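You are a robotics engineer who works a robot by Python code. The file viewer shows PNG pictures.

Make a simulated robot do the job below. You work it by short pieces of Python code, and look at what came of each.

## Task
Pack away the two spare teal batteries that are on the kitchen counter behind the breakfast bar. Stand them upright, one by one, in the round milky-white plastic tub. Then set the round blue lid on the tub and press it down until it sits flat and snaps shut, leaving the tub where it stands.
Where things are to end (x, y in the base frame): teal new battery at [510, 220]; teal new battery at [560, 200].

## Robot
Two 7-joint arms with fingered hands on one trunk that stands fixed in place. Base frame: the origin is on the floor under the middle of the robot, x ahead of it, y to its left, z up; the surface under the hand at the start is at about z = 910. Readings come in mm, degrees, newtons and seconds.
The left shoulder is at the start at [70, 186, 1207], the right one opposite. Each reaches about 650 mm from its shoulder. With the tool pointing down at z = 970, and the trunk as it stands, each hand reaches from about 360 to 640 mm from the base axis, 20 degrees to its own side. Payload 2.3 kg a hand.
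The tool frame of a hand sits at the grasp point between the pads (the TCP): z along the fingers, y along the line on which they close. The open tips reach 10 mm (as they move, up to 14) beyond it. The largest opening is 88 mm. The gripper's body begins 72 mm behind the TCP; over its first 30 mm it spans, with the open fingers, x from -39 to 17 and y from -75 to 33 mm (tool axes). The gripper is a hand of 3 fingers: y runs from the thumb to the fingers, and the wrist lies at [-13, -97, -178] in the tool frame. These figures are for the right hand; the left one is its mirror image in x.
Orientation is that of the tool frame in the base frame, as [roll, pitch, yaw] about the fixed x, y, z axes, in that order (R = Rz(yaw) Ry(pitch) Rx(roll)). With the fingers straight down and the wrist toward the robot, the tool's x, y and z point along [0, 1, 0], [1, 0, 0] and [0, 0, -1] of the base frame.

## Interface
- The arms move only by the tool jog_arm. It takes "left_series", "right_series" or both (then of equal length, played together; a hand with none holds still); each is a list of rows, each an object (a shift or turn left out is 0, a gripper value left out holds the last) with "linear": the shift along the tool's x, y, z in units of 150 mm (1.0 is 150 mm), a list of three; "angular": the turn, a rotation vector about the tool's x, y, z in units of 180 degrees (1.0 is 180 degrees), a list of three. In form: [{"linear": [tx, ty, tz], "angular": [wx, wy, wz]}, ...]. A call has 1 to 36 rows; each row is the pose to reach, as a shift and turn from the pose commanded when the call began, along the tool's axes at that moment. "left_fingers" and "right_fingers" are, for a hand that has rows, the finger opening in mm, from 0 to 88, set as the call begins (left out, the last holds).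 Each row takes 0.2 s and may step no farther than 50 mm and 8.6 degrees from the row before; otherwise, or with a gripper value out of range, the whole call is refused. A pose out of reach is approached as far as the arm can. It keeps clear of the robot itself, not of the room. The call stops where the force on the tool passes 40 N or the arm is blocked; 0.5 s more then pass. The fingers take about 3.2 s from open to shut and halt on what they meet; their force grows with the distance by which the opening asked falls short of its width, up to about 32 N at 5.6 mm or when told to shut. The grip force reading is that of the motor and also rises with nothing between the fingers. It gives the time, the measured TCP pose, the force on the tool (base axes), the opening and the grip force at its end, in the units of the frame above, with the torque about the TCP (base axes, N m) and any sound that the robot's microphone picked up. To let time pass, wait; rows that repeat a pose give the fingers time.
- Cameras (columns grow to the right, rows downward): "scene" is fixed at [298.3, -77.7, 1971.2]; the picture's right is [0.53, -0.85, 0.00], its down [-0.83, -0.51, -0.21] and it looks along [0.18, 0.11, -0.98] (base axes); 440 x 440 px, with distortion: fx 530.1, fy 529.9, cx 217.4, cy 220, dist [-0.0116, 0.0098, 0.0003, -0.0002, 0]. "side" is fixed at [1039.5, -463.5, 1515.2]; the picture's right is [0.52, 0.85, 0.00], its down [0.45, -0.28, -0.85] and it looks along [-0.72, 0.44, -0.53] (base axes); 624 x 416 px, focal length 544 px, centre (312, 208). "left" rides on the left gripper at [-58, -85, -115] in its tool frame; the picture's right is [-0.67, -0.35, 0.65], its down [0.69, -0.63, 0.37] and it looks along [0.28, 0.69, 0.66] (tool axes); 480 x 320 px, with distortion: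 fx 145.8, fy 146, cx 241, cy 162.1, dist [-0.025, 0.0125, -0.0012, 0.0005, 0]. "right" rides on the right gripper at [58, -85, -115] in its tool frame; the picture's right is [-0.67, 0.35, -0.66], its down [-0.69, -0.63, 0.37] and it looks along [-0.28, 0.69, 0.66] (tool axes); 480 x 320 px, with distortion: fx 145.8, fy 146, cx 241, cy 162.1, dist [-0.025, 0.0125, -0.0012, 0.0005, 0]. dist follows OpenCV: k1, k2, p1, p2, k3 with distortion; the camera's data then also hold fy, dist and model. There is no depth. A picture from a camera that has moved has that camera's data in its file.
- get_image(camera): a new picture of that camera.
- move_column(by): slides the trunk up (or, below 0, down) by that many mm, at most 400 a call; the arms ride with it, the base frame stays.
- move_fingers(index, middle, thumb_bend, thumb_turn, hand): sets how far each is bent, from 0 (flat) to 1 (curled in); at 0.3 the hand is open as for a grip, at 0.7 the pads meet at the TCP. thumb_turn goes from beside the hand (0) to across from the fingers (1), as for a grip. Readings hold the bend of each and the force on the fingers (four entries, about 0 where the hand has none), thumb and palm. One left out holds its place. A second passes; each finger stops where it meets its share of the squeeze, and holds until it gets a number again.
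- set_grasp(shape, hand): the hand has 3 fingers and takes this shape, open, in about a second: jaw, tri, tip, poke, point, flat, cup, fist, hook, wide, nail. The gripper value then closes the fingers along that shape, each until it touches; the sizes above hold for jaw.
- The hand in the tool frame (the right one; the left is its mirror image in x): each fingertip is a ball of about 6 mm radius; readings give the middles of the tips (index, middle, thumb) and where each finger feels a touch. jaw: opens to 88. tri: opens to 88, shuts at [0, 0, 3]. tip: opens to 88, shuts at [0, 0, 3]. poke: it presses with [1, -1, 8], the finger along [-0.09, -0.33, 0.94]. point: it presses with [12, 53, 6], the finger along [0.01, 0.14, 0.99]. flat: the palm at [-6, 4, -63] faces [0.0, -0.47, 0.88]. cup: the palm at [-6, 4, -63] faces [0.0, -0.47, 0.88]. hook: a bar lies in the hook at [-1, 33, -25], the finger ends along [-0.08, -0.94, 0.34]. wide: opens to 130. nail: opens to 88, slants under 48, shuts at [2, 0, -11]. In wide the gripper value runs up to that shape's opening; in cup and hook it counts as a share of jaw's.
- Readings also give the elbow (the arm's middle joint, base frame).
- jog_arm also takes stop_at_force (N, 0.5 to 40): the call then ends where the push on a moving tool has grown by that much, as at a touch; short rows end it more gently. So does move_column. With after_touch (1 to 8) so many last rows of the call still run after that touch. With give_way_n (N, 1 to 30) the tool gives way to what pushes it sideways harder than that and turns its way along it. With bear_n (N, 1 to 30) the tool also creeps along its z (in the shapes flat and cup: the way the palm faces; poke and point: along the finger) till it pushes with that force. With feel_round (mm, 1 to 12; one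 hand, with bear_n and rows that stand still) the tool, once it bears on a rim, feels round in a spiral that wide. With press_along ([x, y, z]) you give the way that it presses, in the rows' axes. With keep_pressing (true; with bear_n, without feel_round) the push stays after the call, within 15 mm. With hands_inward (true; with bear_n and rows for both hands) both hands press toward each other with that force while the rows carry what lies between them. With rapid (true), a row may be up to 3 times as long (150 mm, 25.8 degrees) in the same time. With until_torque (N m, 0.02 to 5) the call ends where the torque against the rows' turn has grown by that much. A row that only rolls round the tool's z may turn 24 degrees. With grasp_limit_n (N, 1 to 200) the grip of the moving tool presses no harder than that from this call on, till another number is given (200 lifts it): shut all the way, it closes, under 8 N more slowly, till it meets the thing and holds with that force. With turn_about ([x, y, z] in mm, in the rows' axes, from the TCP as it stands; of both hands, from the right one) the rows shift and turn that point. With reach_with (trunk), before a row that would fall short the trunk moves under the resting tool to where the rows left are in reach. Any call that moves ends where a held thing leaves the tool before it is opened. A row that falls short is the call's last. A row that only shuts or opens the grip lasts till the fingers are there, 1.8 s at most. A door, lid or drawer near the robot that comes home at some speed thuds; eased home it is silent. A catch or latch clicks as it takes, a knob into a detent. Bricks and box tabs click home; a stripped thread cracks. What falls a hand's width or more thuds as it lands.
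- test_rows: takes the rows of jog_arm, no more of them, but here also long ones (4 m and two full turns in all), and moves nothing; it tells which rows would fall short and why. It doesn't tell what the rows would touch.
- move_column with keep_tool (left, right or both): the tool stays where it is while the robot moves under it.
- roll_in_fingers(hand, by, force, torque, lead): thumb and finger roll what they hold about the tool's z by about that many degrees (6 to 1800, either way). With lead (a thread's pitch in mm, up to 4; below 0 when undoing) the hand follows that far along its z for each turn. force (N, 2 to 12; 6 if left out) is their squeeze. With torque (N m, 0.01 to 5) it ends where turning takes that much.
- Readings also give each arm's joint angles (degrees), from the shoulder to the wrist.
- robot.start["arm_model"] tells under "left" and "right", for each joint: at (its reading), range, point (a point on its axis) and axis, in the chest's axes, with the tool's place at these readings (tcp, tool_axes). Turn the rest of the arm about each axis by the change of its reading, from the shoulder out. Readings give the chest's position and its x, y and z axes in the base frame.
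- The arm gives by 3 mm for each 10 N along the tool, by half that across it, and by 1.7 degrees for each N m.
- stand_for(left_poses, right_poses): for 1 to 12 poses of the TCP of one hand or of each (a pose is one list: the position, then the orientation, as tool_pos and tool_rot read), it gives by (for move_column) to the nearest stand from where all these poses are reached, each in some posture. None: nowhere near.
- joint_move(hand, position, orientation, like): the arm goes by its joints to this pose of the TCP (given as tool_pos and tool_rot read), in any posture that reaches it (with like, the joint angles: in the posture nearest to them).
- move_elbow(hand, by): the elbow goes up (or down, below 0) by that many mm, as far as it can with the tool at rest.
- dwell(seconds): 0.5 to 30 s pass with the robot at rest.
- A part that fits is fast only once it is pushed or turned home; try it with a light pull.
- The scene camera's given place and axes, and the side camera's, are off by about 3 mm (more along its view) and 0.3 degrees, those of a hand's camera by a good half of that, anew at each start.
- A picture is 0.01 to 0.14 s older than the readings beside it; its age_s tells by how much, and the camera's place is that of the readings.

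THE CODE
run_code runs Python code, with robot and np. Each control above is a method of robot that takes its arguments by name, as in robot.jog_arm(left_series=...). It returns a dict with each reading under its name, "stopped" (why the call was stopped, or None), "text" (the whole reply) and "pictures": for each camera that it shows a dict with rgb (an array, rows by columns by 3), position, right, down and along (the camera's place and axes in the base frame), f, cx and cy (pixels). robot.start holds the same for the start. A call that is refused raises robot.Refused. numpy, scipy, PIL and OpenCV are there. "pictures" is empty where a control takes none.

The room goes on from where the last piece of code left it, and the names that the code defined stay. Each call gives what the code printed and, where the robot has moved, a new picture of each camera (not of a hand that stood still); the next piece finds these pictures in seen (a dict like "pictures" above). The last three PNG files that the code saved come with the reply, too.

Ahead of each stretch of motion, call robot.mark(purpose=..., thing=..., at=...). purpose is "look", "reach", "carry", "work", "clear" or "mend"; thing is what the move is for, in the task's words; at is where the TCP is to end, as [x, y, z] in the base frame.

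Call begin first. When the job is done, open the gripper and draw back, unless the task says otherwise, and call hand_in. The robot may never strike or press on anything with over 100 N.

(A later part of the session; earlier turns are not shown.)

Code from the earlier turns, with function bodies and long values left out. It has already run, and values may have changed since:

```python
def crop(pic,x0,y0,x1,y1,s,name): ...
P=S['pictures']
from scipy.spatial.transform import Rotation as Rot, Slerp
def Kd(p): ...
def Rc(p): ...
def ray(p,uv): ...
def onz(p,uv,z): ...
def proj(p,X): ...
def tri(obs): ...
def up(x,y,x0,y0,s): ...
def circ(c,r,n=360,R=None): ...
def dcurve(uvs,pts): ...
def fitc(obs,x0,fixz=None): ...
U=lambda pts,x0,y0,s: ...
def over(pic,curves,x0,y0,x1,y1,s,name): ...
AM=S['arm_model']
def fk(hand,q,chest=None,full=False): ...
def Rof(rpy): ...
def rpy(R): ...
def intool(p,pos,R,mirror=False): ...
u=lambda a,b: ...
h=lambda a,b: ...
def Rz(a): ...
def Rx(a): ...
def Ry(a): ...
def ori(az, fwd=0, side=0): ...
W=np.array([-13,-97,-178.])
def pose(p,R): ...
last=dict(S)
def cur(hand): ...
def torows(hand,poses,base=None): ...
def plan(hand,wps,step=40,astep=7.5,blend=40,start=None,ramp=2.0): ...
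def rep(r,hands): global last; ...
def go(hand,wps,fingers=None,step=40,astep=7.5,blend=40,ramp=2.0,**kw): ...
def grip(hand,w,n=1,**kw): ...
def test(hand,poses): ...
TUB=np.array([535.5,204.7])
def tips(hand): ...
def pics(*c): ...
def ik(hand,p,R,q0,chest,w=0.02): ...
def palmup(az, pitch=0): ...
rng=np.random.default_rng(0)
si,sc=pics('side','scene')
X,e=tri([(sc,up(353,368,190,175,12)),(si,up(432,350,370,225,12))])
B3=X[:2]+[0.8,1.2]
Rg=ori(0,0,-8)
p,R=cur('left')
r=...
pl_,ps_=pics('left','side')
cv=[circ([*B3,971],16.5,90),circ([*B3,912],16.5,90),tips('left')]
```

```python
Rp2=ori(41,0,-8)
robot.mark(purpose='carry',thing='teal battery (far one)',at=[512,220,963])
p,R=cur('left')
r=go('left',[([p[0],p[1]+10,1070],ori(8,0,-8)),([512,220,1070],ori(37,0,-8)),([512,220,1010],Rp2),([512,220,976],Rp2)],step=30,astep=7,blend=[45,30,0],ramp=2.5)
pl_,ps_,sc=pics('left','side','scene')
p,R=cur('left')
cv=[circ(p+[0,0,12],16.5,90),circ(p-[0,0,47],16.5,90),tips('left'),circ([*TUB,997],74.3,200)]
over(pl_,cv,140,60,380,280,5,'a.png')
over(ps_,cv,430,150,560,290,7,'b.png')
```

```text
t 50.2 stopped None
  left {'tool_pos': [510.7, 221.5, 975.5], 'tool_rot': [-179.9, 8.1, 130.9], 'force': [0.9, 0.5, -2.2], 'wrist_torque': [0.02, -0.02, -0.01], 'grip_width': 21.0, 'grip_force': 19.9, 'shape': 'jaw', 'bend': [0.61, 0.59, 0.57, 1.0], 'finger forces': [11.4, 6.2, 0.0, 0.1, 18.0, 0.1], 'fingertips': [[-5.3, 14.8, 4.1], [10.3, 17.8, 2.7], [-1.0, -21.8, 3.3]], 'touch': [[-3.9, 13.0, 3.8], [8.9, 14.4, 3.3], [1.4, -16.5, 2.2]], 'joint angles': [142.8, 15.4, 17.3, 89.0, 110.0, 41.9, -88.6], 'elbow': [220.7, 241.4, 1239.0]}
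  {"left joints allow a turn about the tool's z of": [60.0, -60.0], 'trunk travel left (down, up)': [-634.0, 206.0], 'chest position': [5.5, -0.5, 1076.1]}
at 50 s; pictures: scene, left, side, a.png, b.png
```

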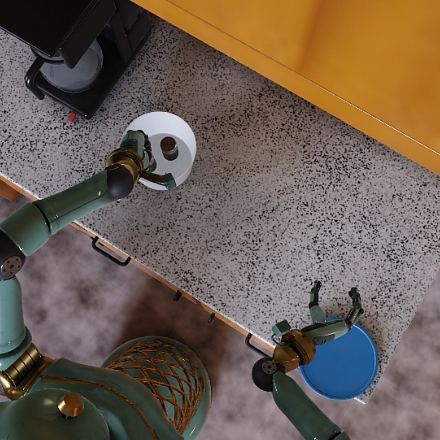

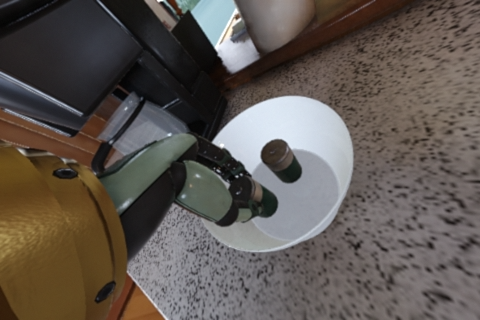

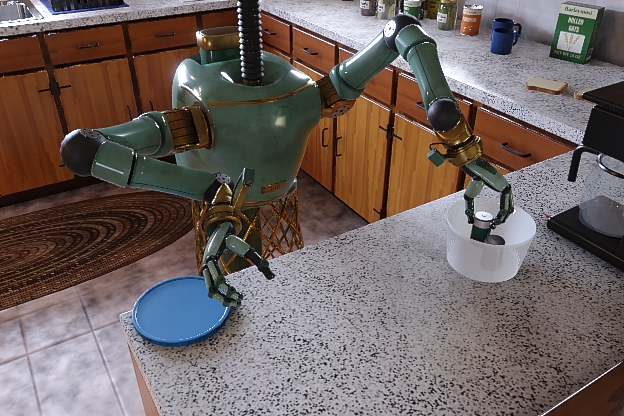

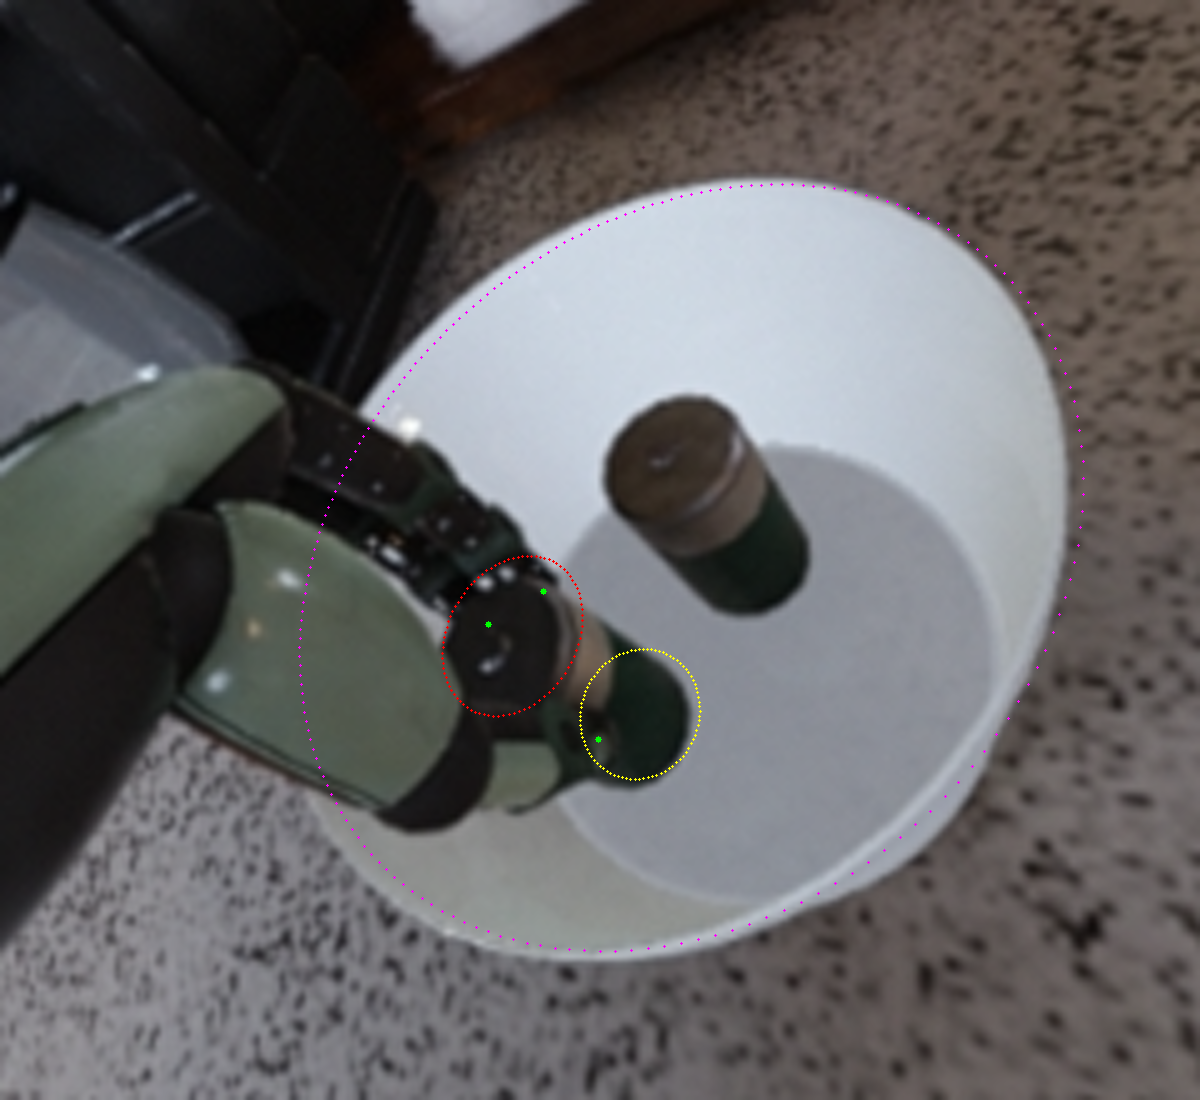

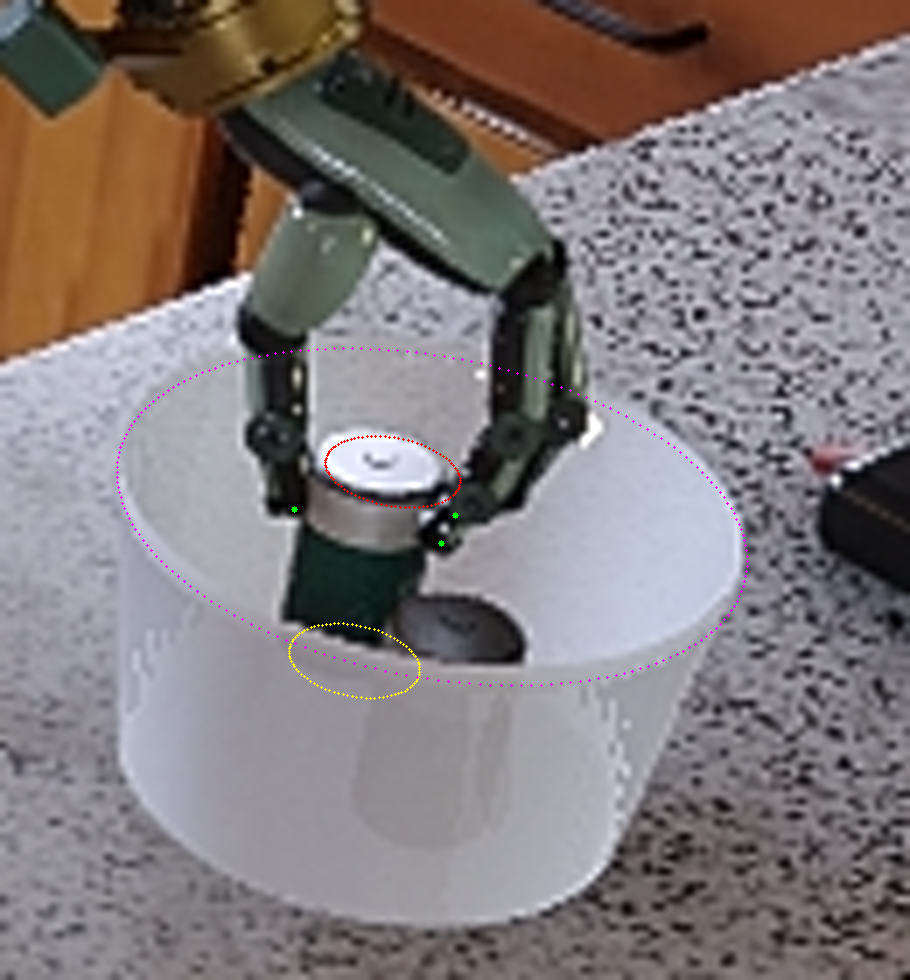

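```python
left_tub_pic=pl_
p,R=cur('left')
r=go('left',[([p[0]+1,p[1],956],R)],step=2.5,ramp=0.5,stop_at_force=2.5)
p,R=cur('left')
if p[2]<967:
    robot.mark(purpose='clear',thing='teal battery (far one)',at=[430,285,1055])
    r=grip('left',38)
    p,R=cur('left')
    if max(r['left_finger forces'])<1:
        r=go('left',[([p[0],p[1],1045],Rp2),([430,285,1055],ori(15,0,-8))],step=28,blend=28,ramp=3)
sc,si,hl=pics('scene','side','left')
cv=[circ([560,200,975],16.5,90),circ([510,220,975],16.5,90),circ([*TUB,997],74.3,200)]
over(si,cv,430,180,560,290,7,'b.png')
over(sc,cv,100,95,220,205,8,'c.png')
```

```text
t 52.4 stopped stopped in row 8 (left hand): the force on the tool changed by as much as was asked; the commanded pose now lies on the row's line, as far along as the tool got
  left {'tool_pos': [513.3, 220.2, 962.6], 'tool_rot': [-179.9, 8.1, 130.9], 'force': [-1.0, -0.4, -1.3], 'wrist_torque': [-0.01, -0.01, 0.04], 'grip_width': 20.2, 'grip_force': 19.9, 'shape': 'jaw', 'bend': [0.61, 0.59, 0.57, 1.0], 'finger forces': [12.2, 6.2, 0.0, 0.0, 19.1, 0.1], 'fingertips': [[-4.5, 16.0, 3.8], [10.3, 17.8, 2.7], [0.3, -20.0, 2.8]], 'touch': [[-3.7, 12.8, 3.7], [8.9, 14.5, 2.5], [-0.2, -17.0, 2.4]], 'joint angles': [141.3, 13.6, 15.0, 89.3, 109.8, 38.7, -86.6], 'elbow': [227.6, 235.1, 1238.6]}
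  {"left joints allow a turn about the tool's z of": [60.0, -60.0], 'trunk travel left (down, up)': [-635.0, 205.0], 'chest position': [5.1, -0.8, 1076.6], 'stopped in row 8 (left hand)': "the force on the tool changed by as much as was asked; the commanded pose now lies on the row's line, as far along as the tool got"}
t 53.8 stopped None
  left {'tool_pos': [513.3, 220.2, 962.6], 'tool_rot': [-179.9, 8.1, 130.9], 'force': [0.3, -0.3, 0.8], 'mean force': [-0.04, 0.07, 0.04], 'wrist_torque': [0.0, 0.0, -0.01], 'grip_width': 38.5, 'grip_force': 0.2, 'shape': 'jaw', 'bend': [0.53, 0.52, 0.52, 1.0], 'finger forces': [0.0, 0.0, 0.0, 0.0, 0.0, 0.1], 'fingertips': [[-5.5, 25.5, 2.6], [8.7, 24.8, 2.8], [-0.4, -25.5, 3.3]], 'joint angles': [141.3, 13.6, 15.0, 89.4, 109.8, 38.7, -86.6], 'elbow': [227.6, 235.1, 1238.6]}
  {"left joints allow a turn about the tool's z of": [60.0, -60.0], 'trunk travel left (down, up)': [-635.0, 205.0], 'chest position': [5.1, -0.8, 1076.6]}
t 56.8 stopped None
  left {'tool_pos': [429.4, 282.7, 1053.3], 'tool_rot': [-179.8, 8.0, 105.1], 'force': [0.0, 1.3, 0.0], 'wrist_torque': [0.0, -0.02, -0.04], 'grip_width': 38.3, 'grip_force': 0.1, 'shape': 'jaw', 'bend': [0.53, 0.52, 0.53, 1.0], 'finger forces': [0.1, 0.0, 0.1, 0.1, 0.0, 0.0], 'fingertips': [[-5.5, 25.5, 2.6], [8.7, 24.8, 2.8], [-0.4, -25.5, 3.3]], 'joint angles': [170.9, 47.6, 17.0, 101.8, 112.7, 52.1, -134.9], 'elbow': [115.7, 350.8, 1231.0]}
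  {"left joints allow a turn about the tool's z of": [20.0, -110.0], 'trunk travel left (down, up)': [-635.0, 205.0], 'chest position': [4.7, -0.1, 1078.1]}
at 57 s; pictures: scene, left, side, b.png, c.png
```

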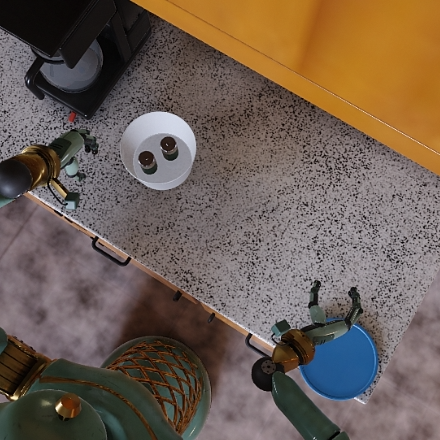

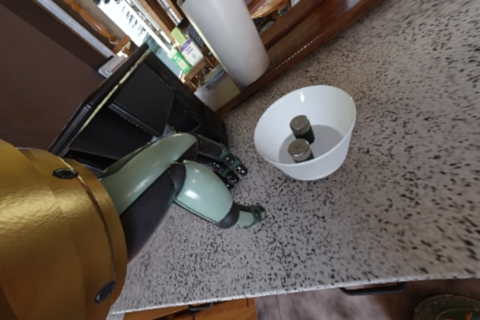

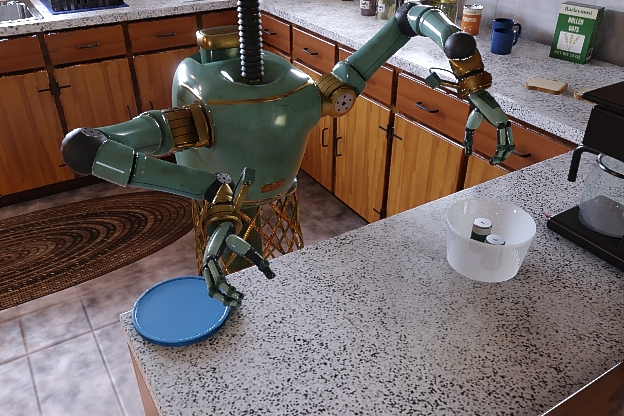

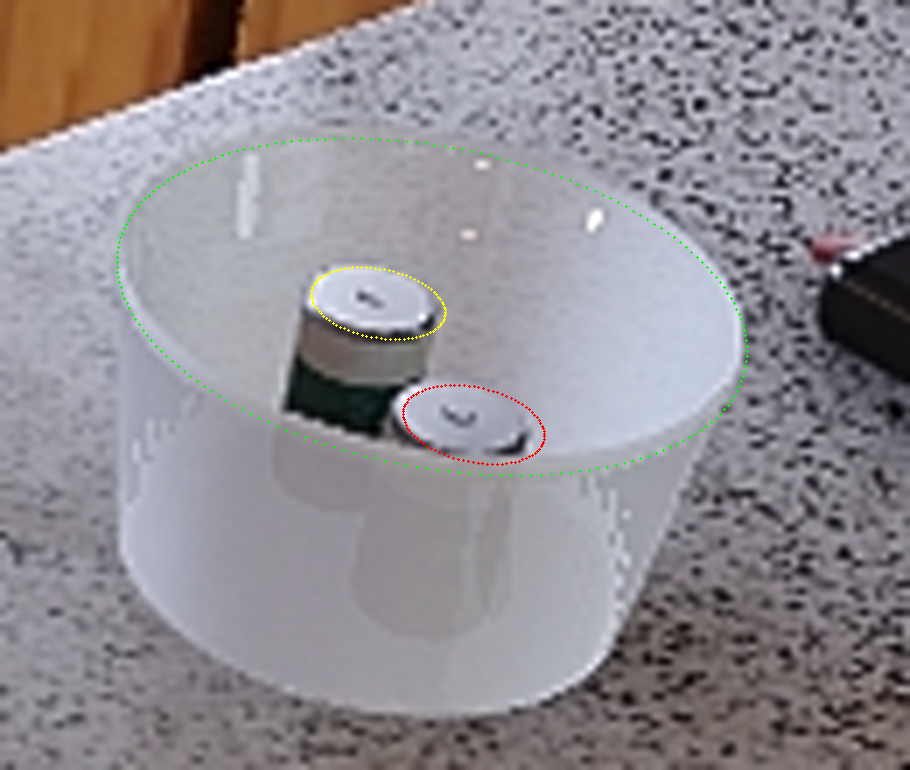

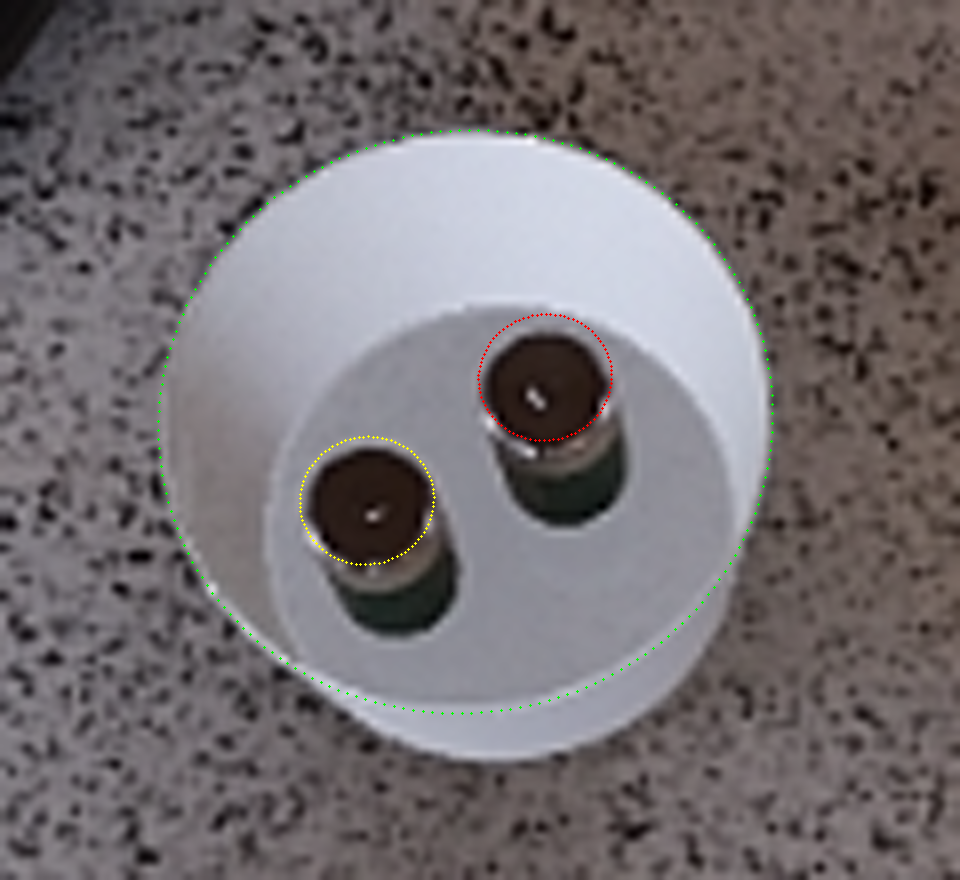

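```python
LID=np.array([377.5,-301.])
dv=lambda a:np.array([np.cos(np.radians(a)),np.sin(np.radians(a))])
print('handle',tri([(sc,(281,361)),(P['right'],up(462,808,0,0,3))]),tri([(sc,(246,341)),(P['right'],up(388,768,0,0,3))]))
def swivel(hand,p,R,ch,n=40):
    lo,hi=np.array(AM[hand]['range']).T; out=[]
    for i in range(n):
        q,e,el=ik(hand,np.array(p,float),R,rng.uniform(lo,hi)*.8,ch,0.002)
        if e<0.5 and not any(np.abs(q-o[0]).max()<12 for o in out): out.append((q,el))
    for q,el in sorted(out,key=lambda o:o[1][1]): print('  ',np.round(q),np.round(el))
for zc in (1176,1216):
    ch=[5,0,zc]
    print(zc,'grasp'); swivel('right',[*(LID-66*dv(10)),917],palmup(10),ch)
    print(zc,'place'); swivel('right',[*(TUB-86*dv(45)),1005],palmup(45),ch,25)
for a in (30,45,60): print(a,robot.stand_for(right_poses=[pose([*(LID-110*dv(10)),917],palmup(10)),pose([*(LID-66*dv(10)),917],palmup(10)),pose([*(TUB-86*dv(a)),1005],palmup(a))])['text'])
print(robot.stand_for(right_poses=[pose([*(LID-110*dv(10)),917],palmup(10)),pose([*(LID-66*dv(10)),917],palmup(10))])['text'])
```

```text
handle (array([ 318.09405441, -229.39512807,  772.37616691]), [array([ 0.1, -0.1]), array([-0.1,  0.1])]) (array([ 315.67123923, -141.98832039,  775.30866143]), [array([ 0.4, -0.6]), array([-0.5,  0.6])])
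1176 grasp
   [ 21. 101.  91. 131. 121. -36. -47.] [  63. -416. 1195.]
   [ 25. 101.  87. 131. -59.  36. 132.] [  61. -416. 1194.]
   [ 39. 101.  75. 131. 122. -33. -50.] [  52. -415. 1190.]
   [ 40. 101.  74. 131. -58.  33. 129.] [  51. -415. 1190.]
   [ -4. 102. 112. 131. 119. -41. -43.] [  81. -415. 1201.]
   [134.  68. -35. 131. 118. -56. -32.] [ 138. -403. 1214.]
   [-47. 112. 145. 131. 118. -56. -32.] [ 138. -403. 1214.]
   [118.  56. -29. 131. -60.  69. 156.] [ 186. -382. 1214.]
   [107. 126.  29. 131.  12.  14.  42.] [ -43. -379. 1120.]
   [ 110.  129.   29.  131. -155.  -16. -153.] [ -50. -371. 1110.]
   [110.  47. -29. 131. 123. -78. -18.] [ 218. -360. 1207.]
   [115. 135.  29. 131.  41.  19.   7.] [ -60. -357. 1093.]
   [106.  41. -29. 131. -56.  83. 166.] [ 234. -347. 1202.]
   [122. 145.  30. 131.  55.  29. -13.] [ -72. -327. 1062.]
   [ -47.   20. -145.  131.   61.   45.  -30.] [ -70. -278. 1019.]
   [  85.   13.  -38.  131.  -39.  110. -170.] [ 288. -253. 1140.]
   [ -40.   11. -140.  131. -119.  -56.  142.] [ -57. -243.  993.]
   [  82.   10.  -40.  131.  145. -113.   15.] [ 289. -239. 1128.]
   [ 12. -21. -99. 131.  40. 108. -77.] [ 120. -126.  960.]
   [  12.  -21.  -99.  131. -140. -108.  103.] [ 120. -126.  960.]
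1176 place
   [79.  4. 85. 87. 36. 47. 59.] [ 295. -179. 1128.]
   [67.  3. 99. 87. 32. 54. 46.] [ 284. -177. 1091.]
   [91.  1. 71. 87. 37. 39. 74.] [ 300. -170. 1171.]
   [ 52.  -2. 118.  87.  24.  62.  28.] [ 257. -160. 1044.]
   [101.  -4.  57.  87.  36.  32.  92.] [ 295. -152. 1208.]
   [ 108.   -9.   49.   87. -149.  -27.  -72.] [ 287. -134. 1230.]
   [ 116.  -17.   38.   87. -162.  -22.  -46.] [ 272. -106. 1253.]
1216 grasp
   [ 18.  91.  90. 121. 117. -39. -45.] [  76. -416. 1199.]
   [ 36.  92.  72. 121. -63.  39. 135.] [  74. -416. 1199.]
   [  1.  91. 107. 121. 117. -40. -44.] [  77. -416. 1200.]
   [ 51.  92.  57. 121. 117. -38. -45.] [  73. -416. 1198.]
   [ 75.  93.  34. 121. 117. -37. -46.] [  68. -416. 1197.]
   [ 84.  93.  26. 121. -63.  36. 133.] [  65. -416. 1196.]
   [126.  86. -21. 121. -63.  43. 138.] [  91. -415. 1204.]
   [111.  78. -11. 121. 117. -50. -37.] [ 117. -412. 1210.]
   [110. 110.  11. 121. 125. -21. -66.] [  10. -404. 1170.]
   [102.  64. -12. 121. -60.  64. 152.] [ 169. -394. 1214.]
   [ 95.  48. -16. 121. 125. -79. -18.] [ 219. -362. 1207.]
   [ 121.  132.   17.  121. -154.  -12. -162.] [ -46. -360. 1120.]
   [  78.   15.  -32.  121.  -33.  107. -170.] [ 280. -256. 1150.]
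   [ -39.    9. -145.  121.   63.   49.  -47.] [ -54. -236. 1029.]
   [  70.    4.  -39.  121.  -23.  113. -157.] [ 279. -218. 1123.]
   [  70.    4.  -39.  121.  158. -113.   23.] [ 279. -218. 1123.]
   [  35.  -21.  -74.  121. -158. -113.   73.] [ 191. -126. 1029.]
   [   2.  -21. -106.  121. -134.  -94.  101.] [  84. -125.  995.]
   [  34.  -21.  -74.  121.   23.  113. -106.] [ 188. -125. 1028.]
1216 place
   [  63.    3.   95.   82. -153.  -48. -133.] [ 276. -175. 1113.]
   [61.  3. 98. 82. 26. 49. 44.] [ 272. -174. 1106.]
   [76.  2. 79. 82. 29. 41. 65.] [ 292. -173. 1155.]
   [  81.    1.   72.   82. -151.  -38. -107.] [ 296. -168. 1174.]
   [ 48.  -1. 115.  82.  21.  55.  27.] [ 246. -161. 1069.]
   [  99.  -10.   47.   82. -158.  -28.  -69.] [ 293. -131. 1236.]
   [104. -15.  40.  82.  17.  26. 125.] [ 286. -115. 1251.]
   [ 27. -19. 145.  82.   7.  62.  -5.] [ 185. -101. 1035.]
   [109. -21.  32.  82.   8.  24. 145.] [ 275.  -93. 1264.]
30 by: 100.0
45 by: 100.0
60 by: 100.0
by: 100.0
at 57 s; pictures: scene, side
```

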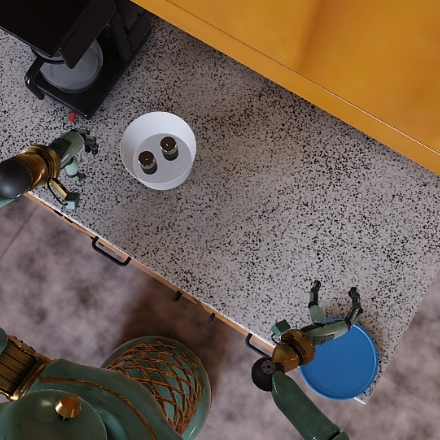

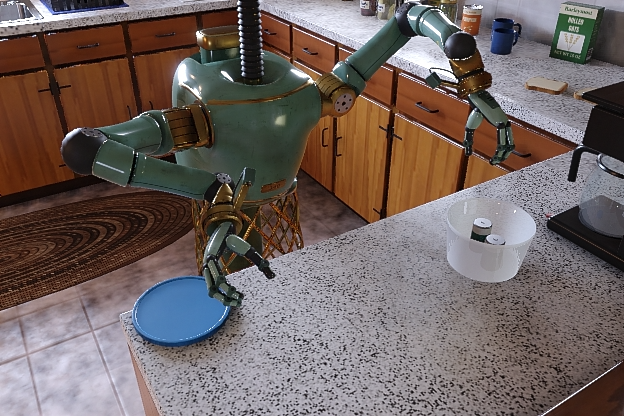

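```python
aL=8; GL=np.array([*(LID-66*dv(aL)),918.]); RL=palmup(aL)
robot.mark(purpose='reach',thing='round blue lid',at=[float(x) for x in GL])
r=rep(robot.move_column(by=130),['right'])
preL=GL-45*RL[:,2]
wp=[([300,-310,1030],Rot.from_matrix(RL).as_matrix()@Rz(-20)),(preL+[0,0,45],RL),(preL,RL)]
print([np.round(rpy(w[1])) for w in wp])
Rm=Slerp([0,1],Rot.from_matrix([cur('right')[1],RL]))
print(np.degrees((Rot.from_matrix(cur('right')[1]).inv()*Rot.from_matrix(RL)).as_rotvec()))
wp=[([275,-325,1000],Rm(0.9).as_matrix()),(preL,RL)]
ps=plan('right',wp,step=36,blend=45,ramp=3); print(len(ps))
q=np.array(last['right_joint angles']); ch=last['chest position']
for p,R in ps:
    q,e,el=ik('right',p,R,q,ch); print(np.round(p),np.round(q),round(e,1),np.round(el),np.round(p+R@[-9,50,-33]),np.round(p+R@[-9,32,9]))
rest=[(GL,RL),(GL+[0,0,70],RL),([400,-150,1050],palmup(25)),([*(TUB-86*dv(45)),1040],palmup(45)),([*(TUB-86*dv(45)),1003],palmup(45))]
test('right',ps+rest)
```

```text
t 58.9 stopped None
  right {'tool_pos': [480.6, -217.8, 1128.2], 'tool_rot': [-179.3, -68.0, 19.1], 'force': [0.8, -0.5, 0.1], 'wrist_torque': [-0.01, 0.02, -0.02], 'grip_width': 52.2, 'grip_force': 0.1, 'shape': 'jaw', 'bend': [0.46, 0.46, 0.46, 1.0], 'finger forces': [0.0, 0.0, 0.1, 0.0, 0.0, 0.0], 'fingertips': [[4.9, 32.5, 2.6], [-9.4, 31.9, 2.8], [0.0, -31.9, 2.9]], 'joint angles': [120.0, 55.0, 48.3, 134.4, 17.9, 85.4, 9.5], 'elbow': [203.1, -362.6, 1265.3]}
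  {'trunk travel left (down, up)': [-765.0, 75.0], 'chest position': [4.9, 0.4, 1206.2]}
[array([-90., -20., -82.]), array([-90.,   0., -82.]), array([-90.,   0., -82.])]
[ 8.11156505 26.47985965 90.44718946]
17
[ 478. -219. 1126.] [120.  55.  49. 134.  18.  84.  10.] 0.0 [ 204. -364. 1265.] [ 462. -278. 1129.] [ 493. -248. 1114.]
[ 469. -224. 1121.] [119.  58.  49. 136.  18.  85.  13.] 0.0 [ 198. -370. 1259.] [ 452. -282. 1120.] [ 484. -252. 1107.]
[ 454. -232. 1112.] [118.  62.  48. 139.  17.  84.  17.] 0.0 [ 185. -381. 1250.] [ 436. -289. 1105.] [ 468. -258. 1095.]
[ 437. -241. 1101.] [112.  69.  54. 142.  15.  83.  18.] 4.5 [ 167. -394. 1229.] [ 416. -296. 1087.] [ 450. -265. 1081.]
[ 419. -250. 1090.] [ 93.  77.  72. 142.  15.  79.  16.] 16.6 [ 143. -405. 1203.] [ 397. -303. 1070.] [ 431. -272. 1067.]
[ 402. -259. 1079.] [ 74.  85.  89. 142.  14.  69.  18.] 26.4 [ 110. -412. 1194.] [ 377. -308. 1053.] [ 413. -279. 1053.]
[ 384. -268. 1068.] [ 60.  94.  97. 142.  10.  55.  26.] 32.4 [  77. -416. 1206.] [ 358. -313. 1036.] [ 394. -285. 1040.]
[ 366. -277. 1057.] [ 52. 102.  97. 142.   1.  43.  40.] 34.5 [  52. -415. 1224.] [ 339. -317. 1021.] [ 376. -291. 1027.]
[ 349. -286. 1046.] [ 47. 108.  93. 142. -12.  36.  58.] 33.1 [  36. -411. 1240.] [ 320. -320. 1005.] [ 358. -297. 1014.]
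[ 331. -296. 1035.] [ 43. 112.  89. 142. -28.  32.  77.] 29.2 [  27. -407. 1253.] [ 301. -323.  991.] [ 340. -302. 1002.]
[ 314. -305. 1024.] [ 38. 115.  86. 142. -43.  32.  97.] 23.1 [  23. -403. 1265.] [ 282. -326.  977.] [ 322. -308.  991.]
[ 297. -313. 1013.] [ 32. 117.  84. 142. -55.  34. 113.] 15.1 [  25. -401. 1274.] [ 265. -327.  963.] [ 305. -312.  979.]
[ 285. -319.  998.] [ 30. 116.  81. 142. -61.  36. 123.] 5.8 [  27. -402. 1274.] [ 252. -325.  948.] [ 293. -314.  965.]
[ 273. -321.  970.] [ 29. 111.  75. 138. -66.  41. 130.] 0.0 [  36. -408. 1255.] [ 239. -323.  920.] [ 280. -314.  937.]
[ 270. -319.  941.] [ 29. 103.  72. 132. -69.  45. 135.] 0.0 [  50. -414. 1228.] [ 236. -317.  891.] [ 277. -310.  909.]
[ 268. -317.  924.] [ 28.  98.  70. 128. -71.  47. 138.] 0.0 [  58. -416. 1212.] [ 234. -313.  874.] [ 276. -307.  892.]
[ 268. -316.  918.] [ 28.  97.  70. 127. -71.  48. 139.] 0.0 [  61. -416. 1206.] [ 234. -312.  868.] [ 275. -306.  886.]
right hand would fall short: row 5, 6, 7, 8, 9, 10, 11, 12, 13, 14, 15, 16, 17, 18, 19, 20, 21 (row 5: joint 4 at its end (1 is at the shoulder); short by 23.0 mm and 7.0 degrees; another posture of the arm reaches the last pose; with reach_with the robot looks for a place from which the rows are in reach)
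right fingertips at the last pose, as now bent (base frame): [[479.0, 141.0, 970.0], [469.0, 151.0, 970.0], [476.0, 145.0, 1035.0]]
at 59 s; pictures: scene, right, left, side
```

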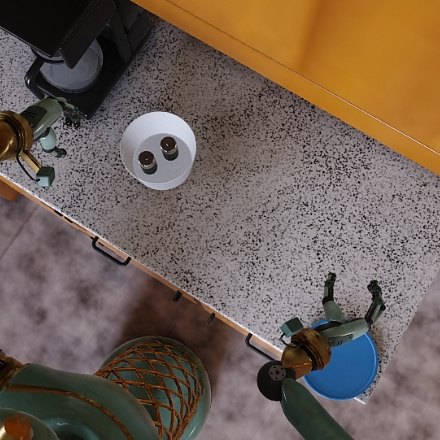

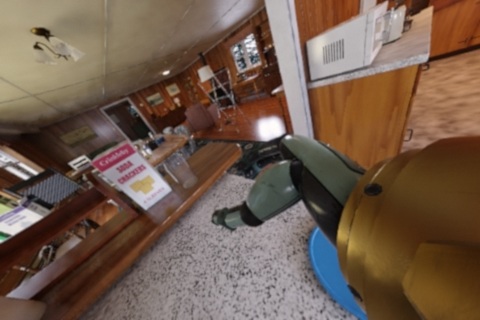

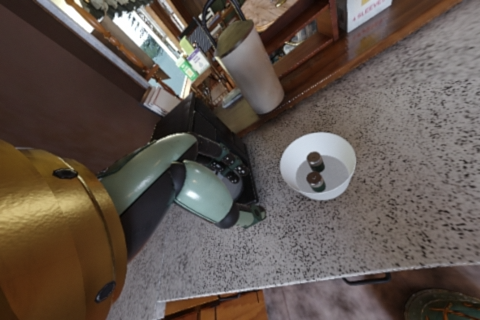

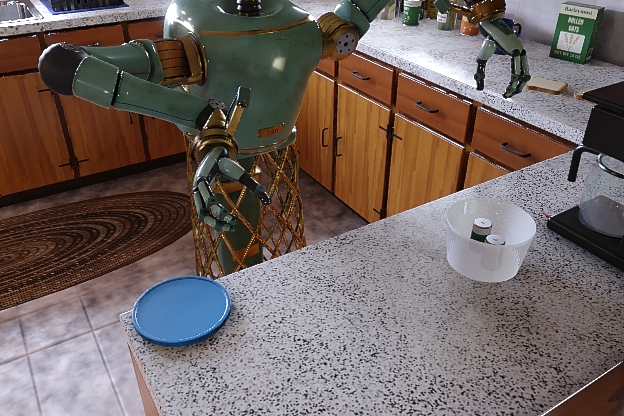

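```python
SH=np.array([70.5,-186.1,1206])
def show(ps,q0=None):
    q=np.array(last['right_joint angles'] if q0 is None else q0); ch=last['chest position']
    for p,R in ps:
        q,e,el=ik('right',p,R,q,ch); print(np.round(p),np.round(q),round(e,1),np.round(el),round(np.linalg.norm(p+R@W-SH)),np.round(p+R@[-9,58,-33]),np.round(p+R@[-9,36,9]))
    return q
wp=[([410,-325,1035],Rm(0.5).as_matrix()),([265,-375,995],Rm(0.97).as_matrix()),(preL,RL)]
ps=plan('right',wp,step=32,astep=7,blend=[70,40],ramp=3); print(len(ps))
q=show(ps)
rest=[(GL,RL),(GL+[5,0,35],RL),([400,-230,1010],palmup(15)),([450,-50,1040],palmup(30)),([*(TUB-86*dv(45)),1040],palmup(45)),([*(TUB-86*dv(45)),1003],palmup(45))]
test('right',ps+rest)
```

```text
19
[ 479. -220. 1126.] [120.  55.  49. 133.  18.  84.  10.] 0.0 [ 204. -364. 1264.] 217 [ 466. -286. 1128.] [ 496. -252. 1113.]
[ 474. -228. 1119.] [119.  58.  48. 134.  17.  83.  12.] 0.0 [ 196. -372. 1258.] 214 [ 460. -294. 1118.] [ 490. -260. 1105.]
[ 465. -241. 1108.] [118.  63.  47. 136.  15.  80.  15.] 0.0 [ 182. -383. 1247.] 208 [ 449. -306. 1100.] [ 480. -272. 1090.]
[ 455. -257. 1094.] [117.  70.  46. 137.  13.  77.  18.] 0.0 [ 162. -396. 1234.] 204 [ 437. -320. 1079.] [ 469. -286. 1073.]
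[ 444. -273. 1080.] [116.  77.  45. 138.  11.  72.  21.] 0.0 [ 139. -405. 1221.] 202 [ 424. -333. 1058.] [ 457. -299. 1056.]
[ 433. -288. 1067.] [115.  84.  44. 138.  10.  66.  23.] 0.0 [ 113. -412. 1208.] 202 [ 411. -345. 1038.] [ 445. -312. 1040.]
[ 421. -302. 1055.] [114.  92.  43. 138.  10.  60.  24.] 0.0 [  86. -415. 1195.] 202 [ 397. -355. 1020.] [ 432. -323. 1025.]
[ 406. -315. 1044.] [113.  99.  44. 138.  11.  54.  23.] 0.0 [  57. -415. 1182.] 202 [ 380. -362. 1003.] [ 417. -333. 1012.]
[ 390. -327. 1034.] [111. 107.  46. 138.  14.  47.  22.] 0.0 [  27. -410. 1172.] 202 [ 362. -368.  988.] [ 399. -341. 1000.]
[ 370. -337. 1025.] [107. 115.  48. 138.  18.  40.  20.] 0.0 [  -2. -401. 1167.] 203 [ 341. -372.  976.] [ 379. -348.  990.]
[ 349. -346. 1018.] [102. 121.  52. 137.  24.  33.  18.] 0.0 [ -28. -391. 1170.] 203 [ 318. -373.  965.] [ 357. -353.  981.]
[ 326. -354. 1012.] [ 95. 127.  55. 137.  30.  24.  16.] 0.0 [ -49. -381. 1182.] 206 [ 294. -374.  956.] [ 334. -356.  975.]
[ 303. -362. 1006.] [ 86. 130.  58. 135.  36.  14.  17.] 0.0 [ -62. -374. 1202.] 212 [ 271. -374.  948.] [ 311. -360.  968.]
[ 284. -367.  998.] [ 79. 131.  58. 132.  39.   4.  19.] 0.0 [ -65. -372. 1221.] 220 [ 250. -371.  939.] [ 291. -361.  961.]
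[ 269. -363.  982.] [ 79. 132.  53. 130.  40.  -2.  19.] 0.0 [ -68. -370. 1219.] 227 [ 236. -361.  924.] [ 277. -354.  946.]
[ 266. -345.  956.] [ 91. 134.  40. 130.  36.   2.  16.] 0.0 [ -77. -361. 1186.] 229 [ 232. -343.  898.] [ 274. -336.  920.]
[ 267. -329.  935.] [100. 137.  31. 128.  32.   5.  14.] 0.0 [ -82. -352. 1158.] 234 [ 233. -326.  877.] [ 275. -319.  899.]
[ 267. -320.  922.] [105. 139.  26. 127.  30.   6.  12.] 0.0 [ -83. -345. 1142.] 237 [ 234. -316.  864.] [ 275. -310.  886.]
[ 268. -316.  918.] [107. 139.  24. 127.  30.   7.  12.] 0.0 [ -83. -343. 1137.] 239 [ 234. -312.  860.] [ 275. -306.  882.]
every row is in reach
right fingertips at the last pose, as now bent (base frame): [[479.0, 141.0, 970.0], [469.0, 151.0, 970.0], [476.0, 145.0, 1035.0]]
at 59 s; pictures: scene, side
```

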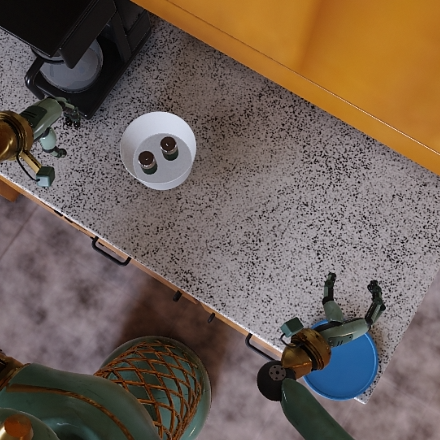

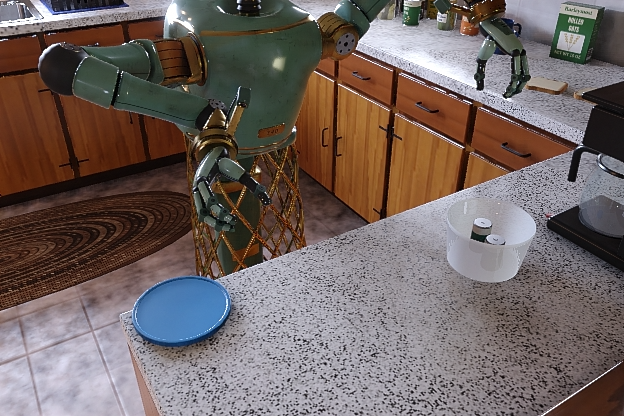

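```python
r=rep(robot.jog_arm(right_series=torows('right',ps),right_fingers=34),['right'])
hr,si,sc=pics('right','side','scene')
print(tips('right'))
cv=[circ([*LID,921],77,200),circ([*LID,912],77,200),tips('right')]
over(hr,cv,60,60,340,300,5,'a.png')
over(si,cv,90,210,250,360,7,'b.png')
over(sc,cv,250,305,395,440,7,'c.png')
```

```text
t 63.3 stopped None
  right {'tool_pos': [265.3, -317.3, 916.4], 'tool_rot': [-89.8, -0.3, -82.2], 'force': [0.1, -0.3, -0.5], 'wrist_torque': [0.01, -0.03, -0.03], 'grip_width': 35.3, 'grip_force': 0.0, 'shape': 'jaw', 'bend': [0.55, 0.54, 0.53, 1.0], 'finger forces': [0.0, 0.0, 0.0, 0.1, 0.0, 0.0], 'fingertips': [[5.0, 23.1, 3.2], [-9.1, 22.7, 3.8], [0.1, -23.5, 2.3]], 'joint angles': [107.3, 141.1, 23.8, 126.4, 36.5, 6.4, 3.5], 'elbow': [-90.1, -336.2, 1134.1]}
  {"right joints allow a turn about the tool's z of": [110.0, 0.0], 'trunk travel left (down, up)': [-765.0, 75.0], 'chest position': [2.2, -0.7, 1206.2]}
[[ 269.24523721 -321.92821385  893.33780713]
 [ 267.92444988 -307.87553558  893.66606648]
 [ 267.49430142 -316.97611468  939.90808668]]
at 63 s; pictures: scene, right, side, a.png, b.png, c.png
```

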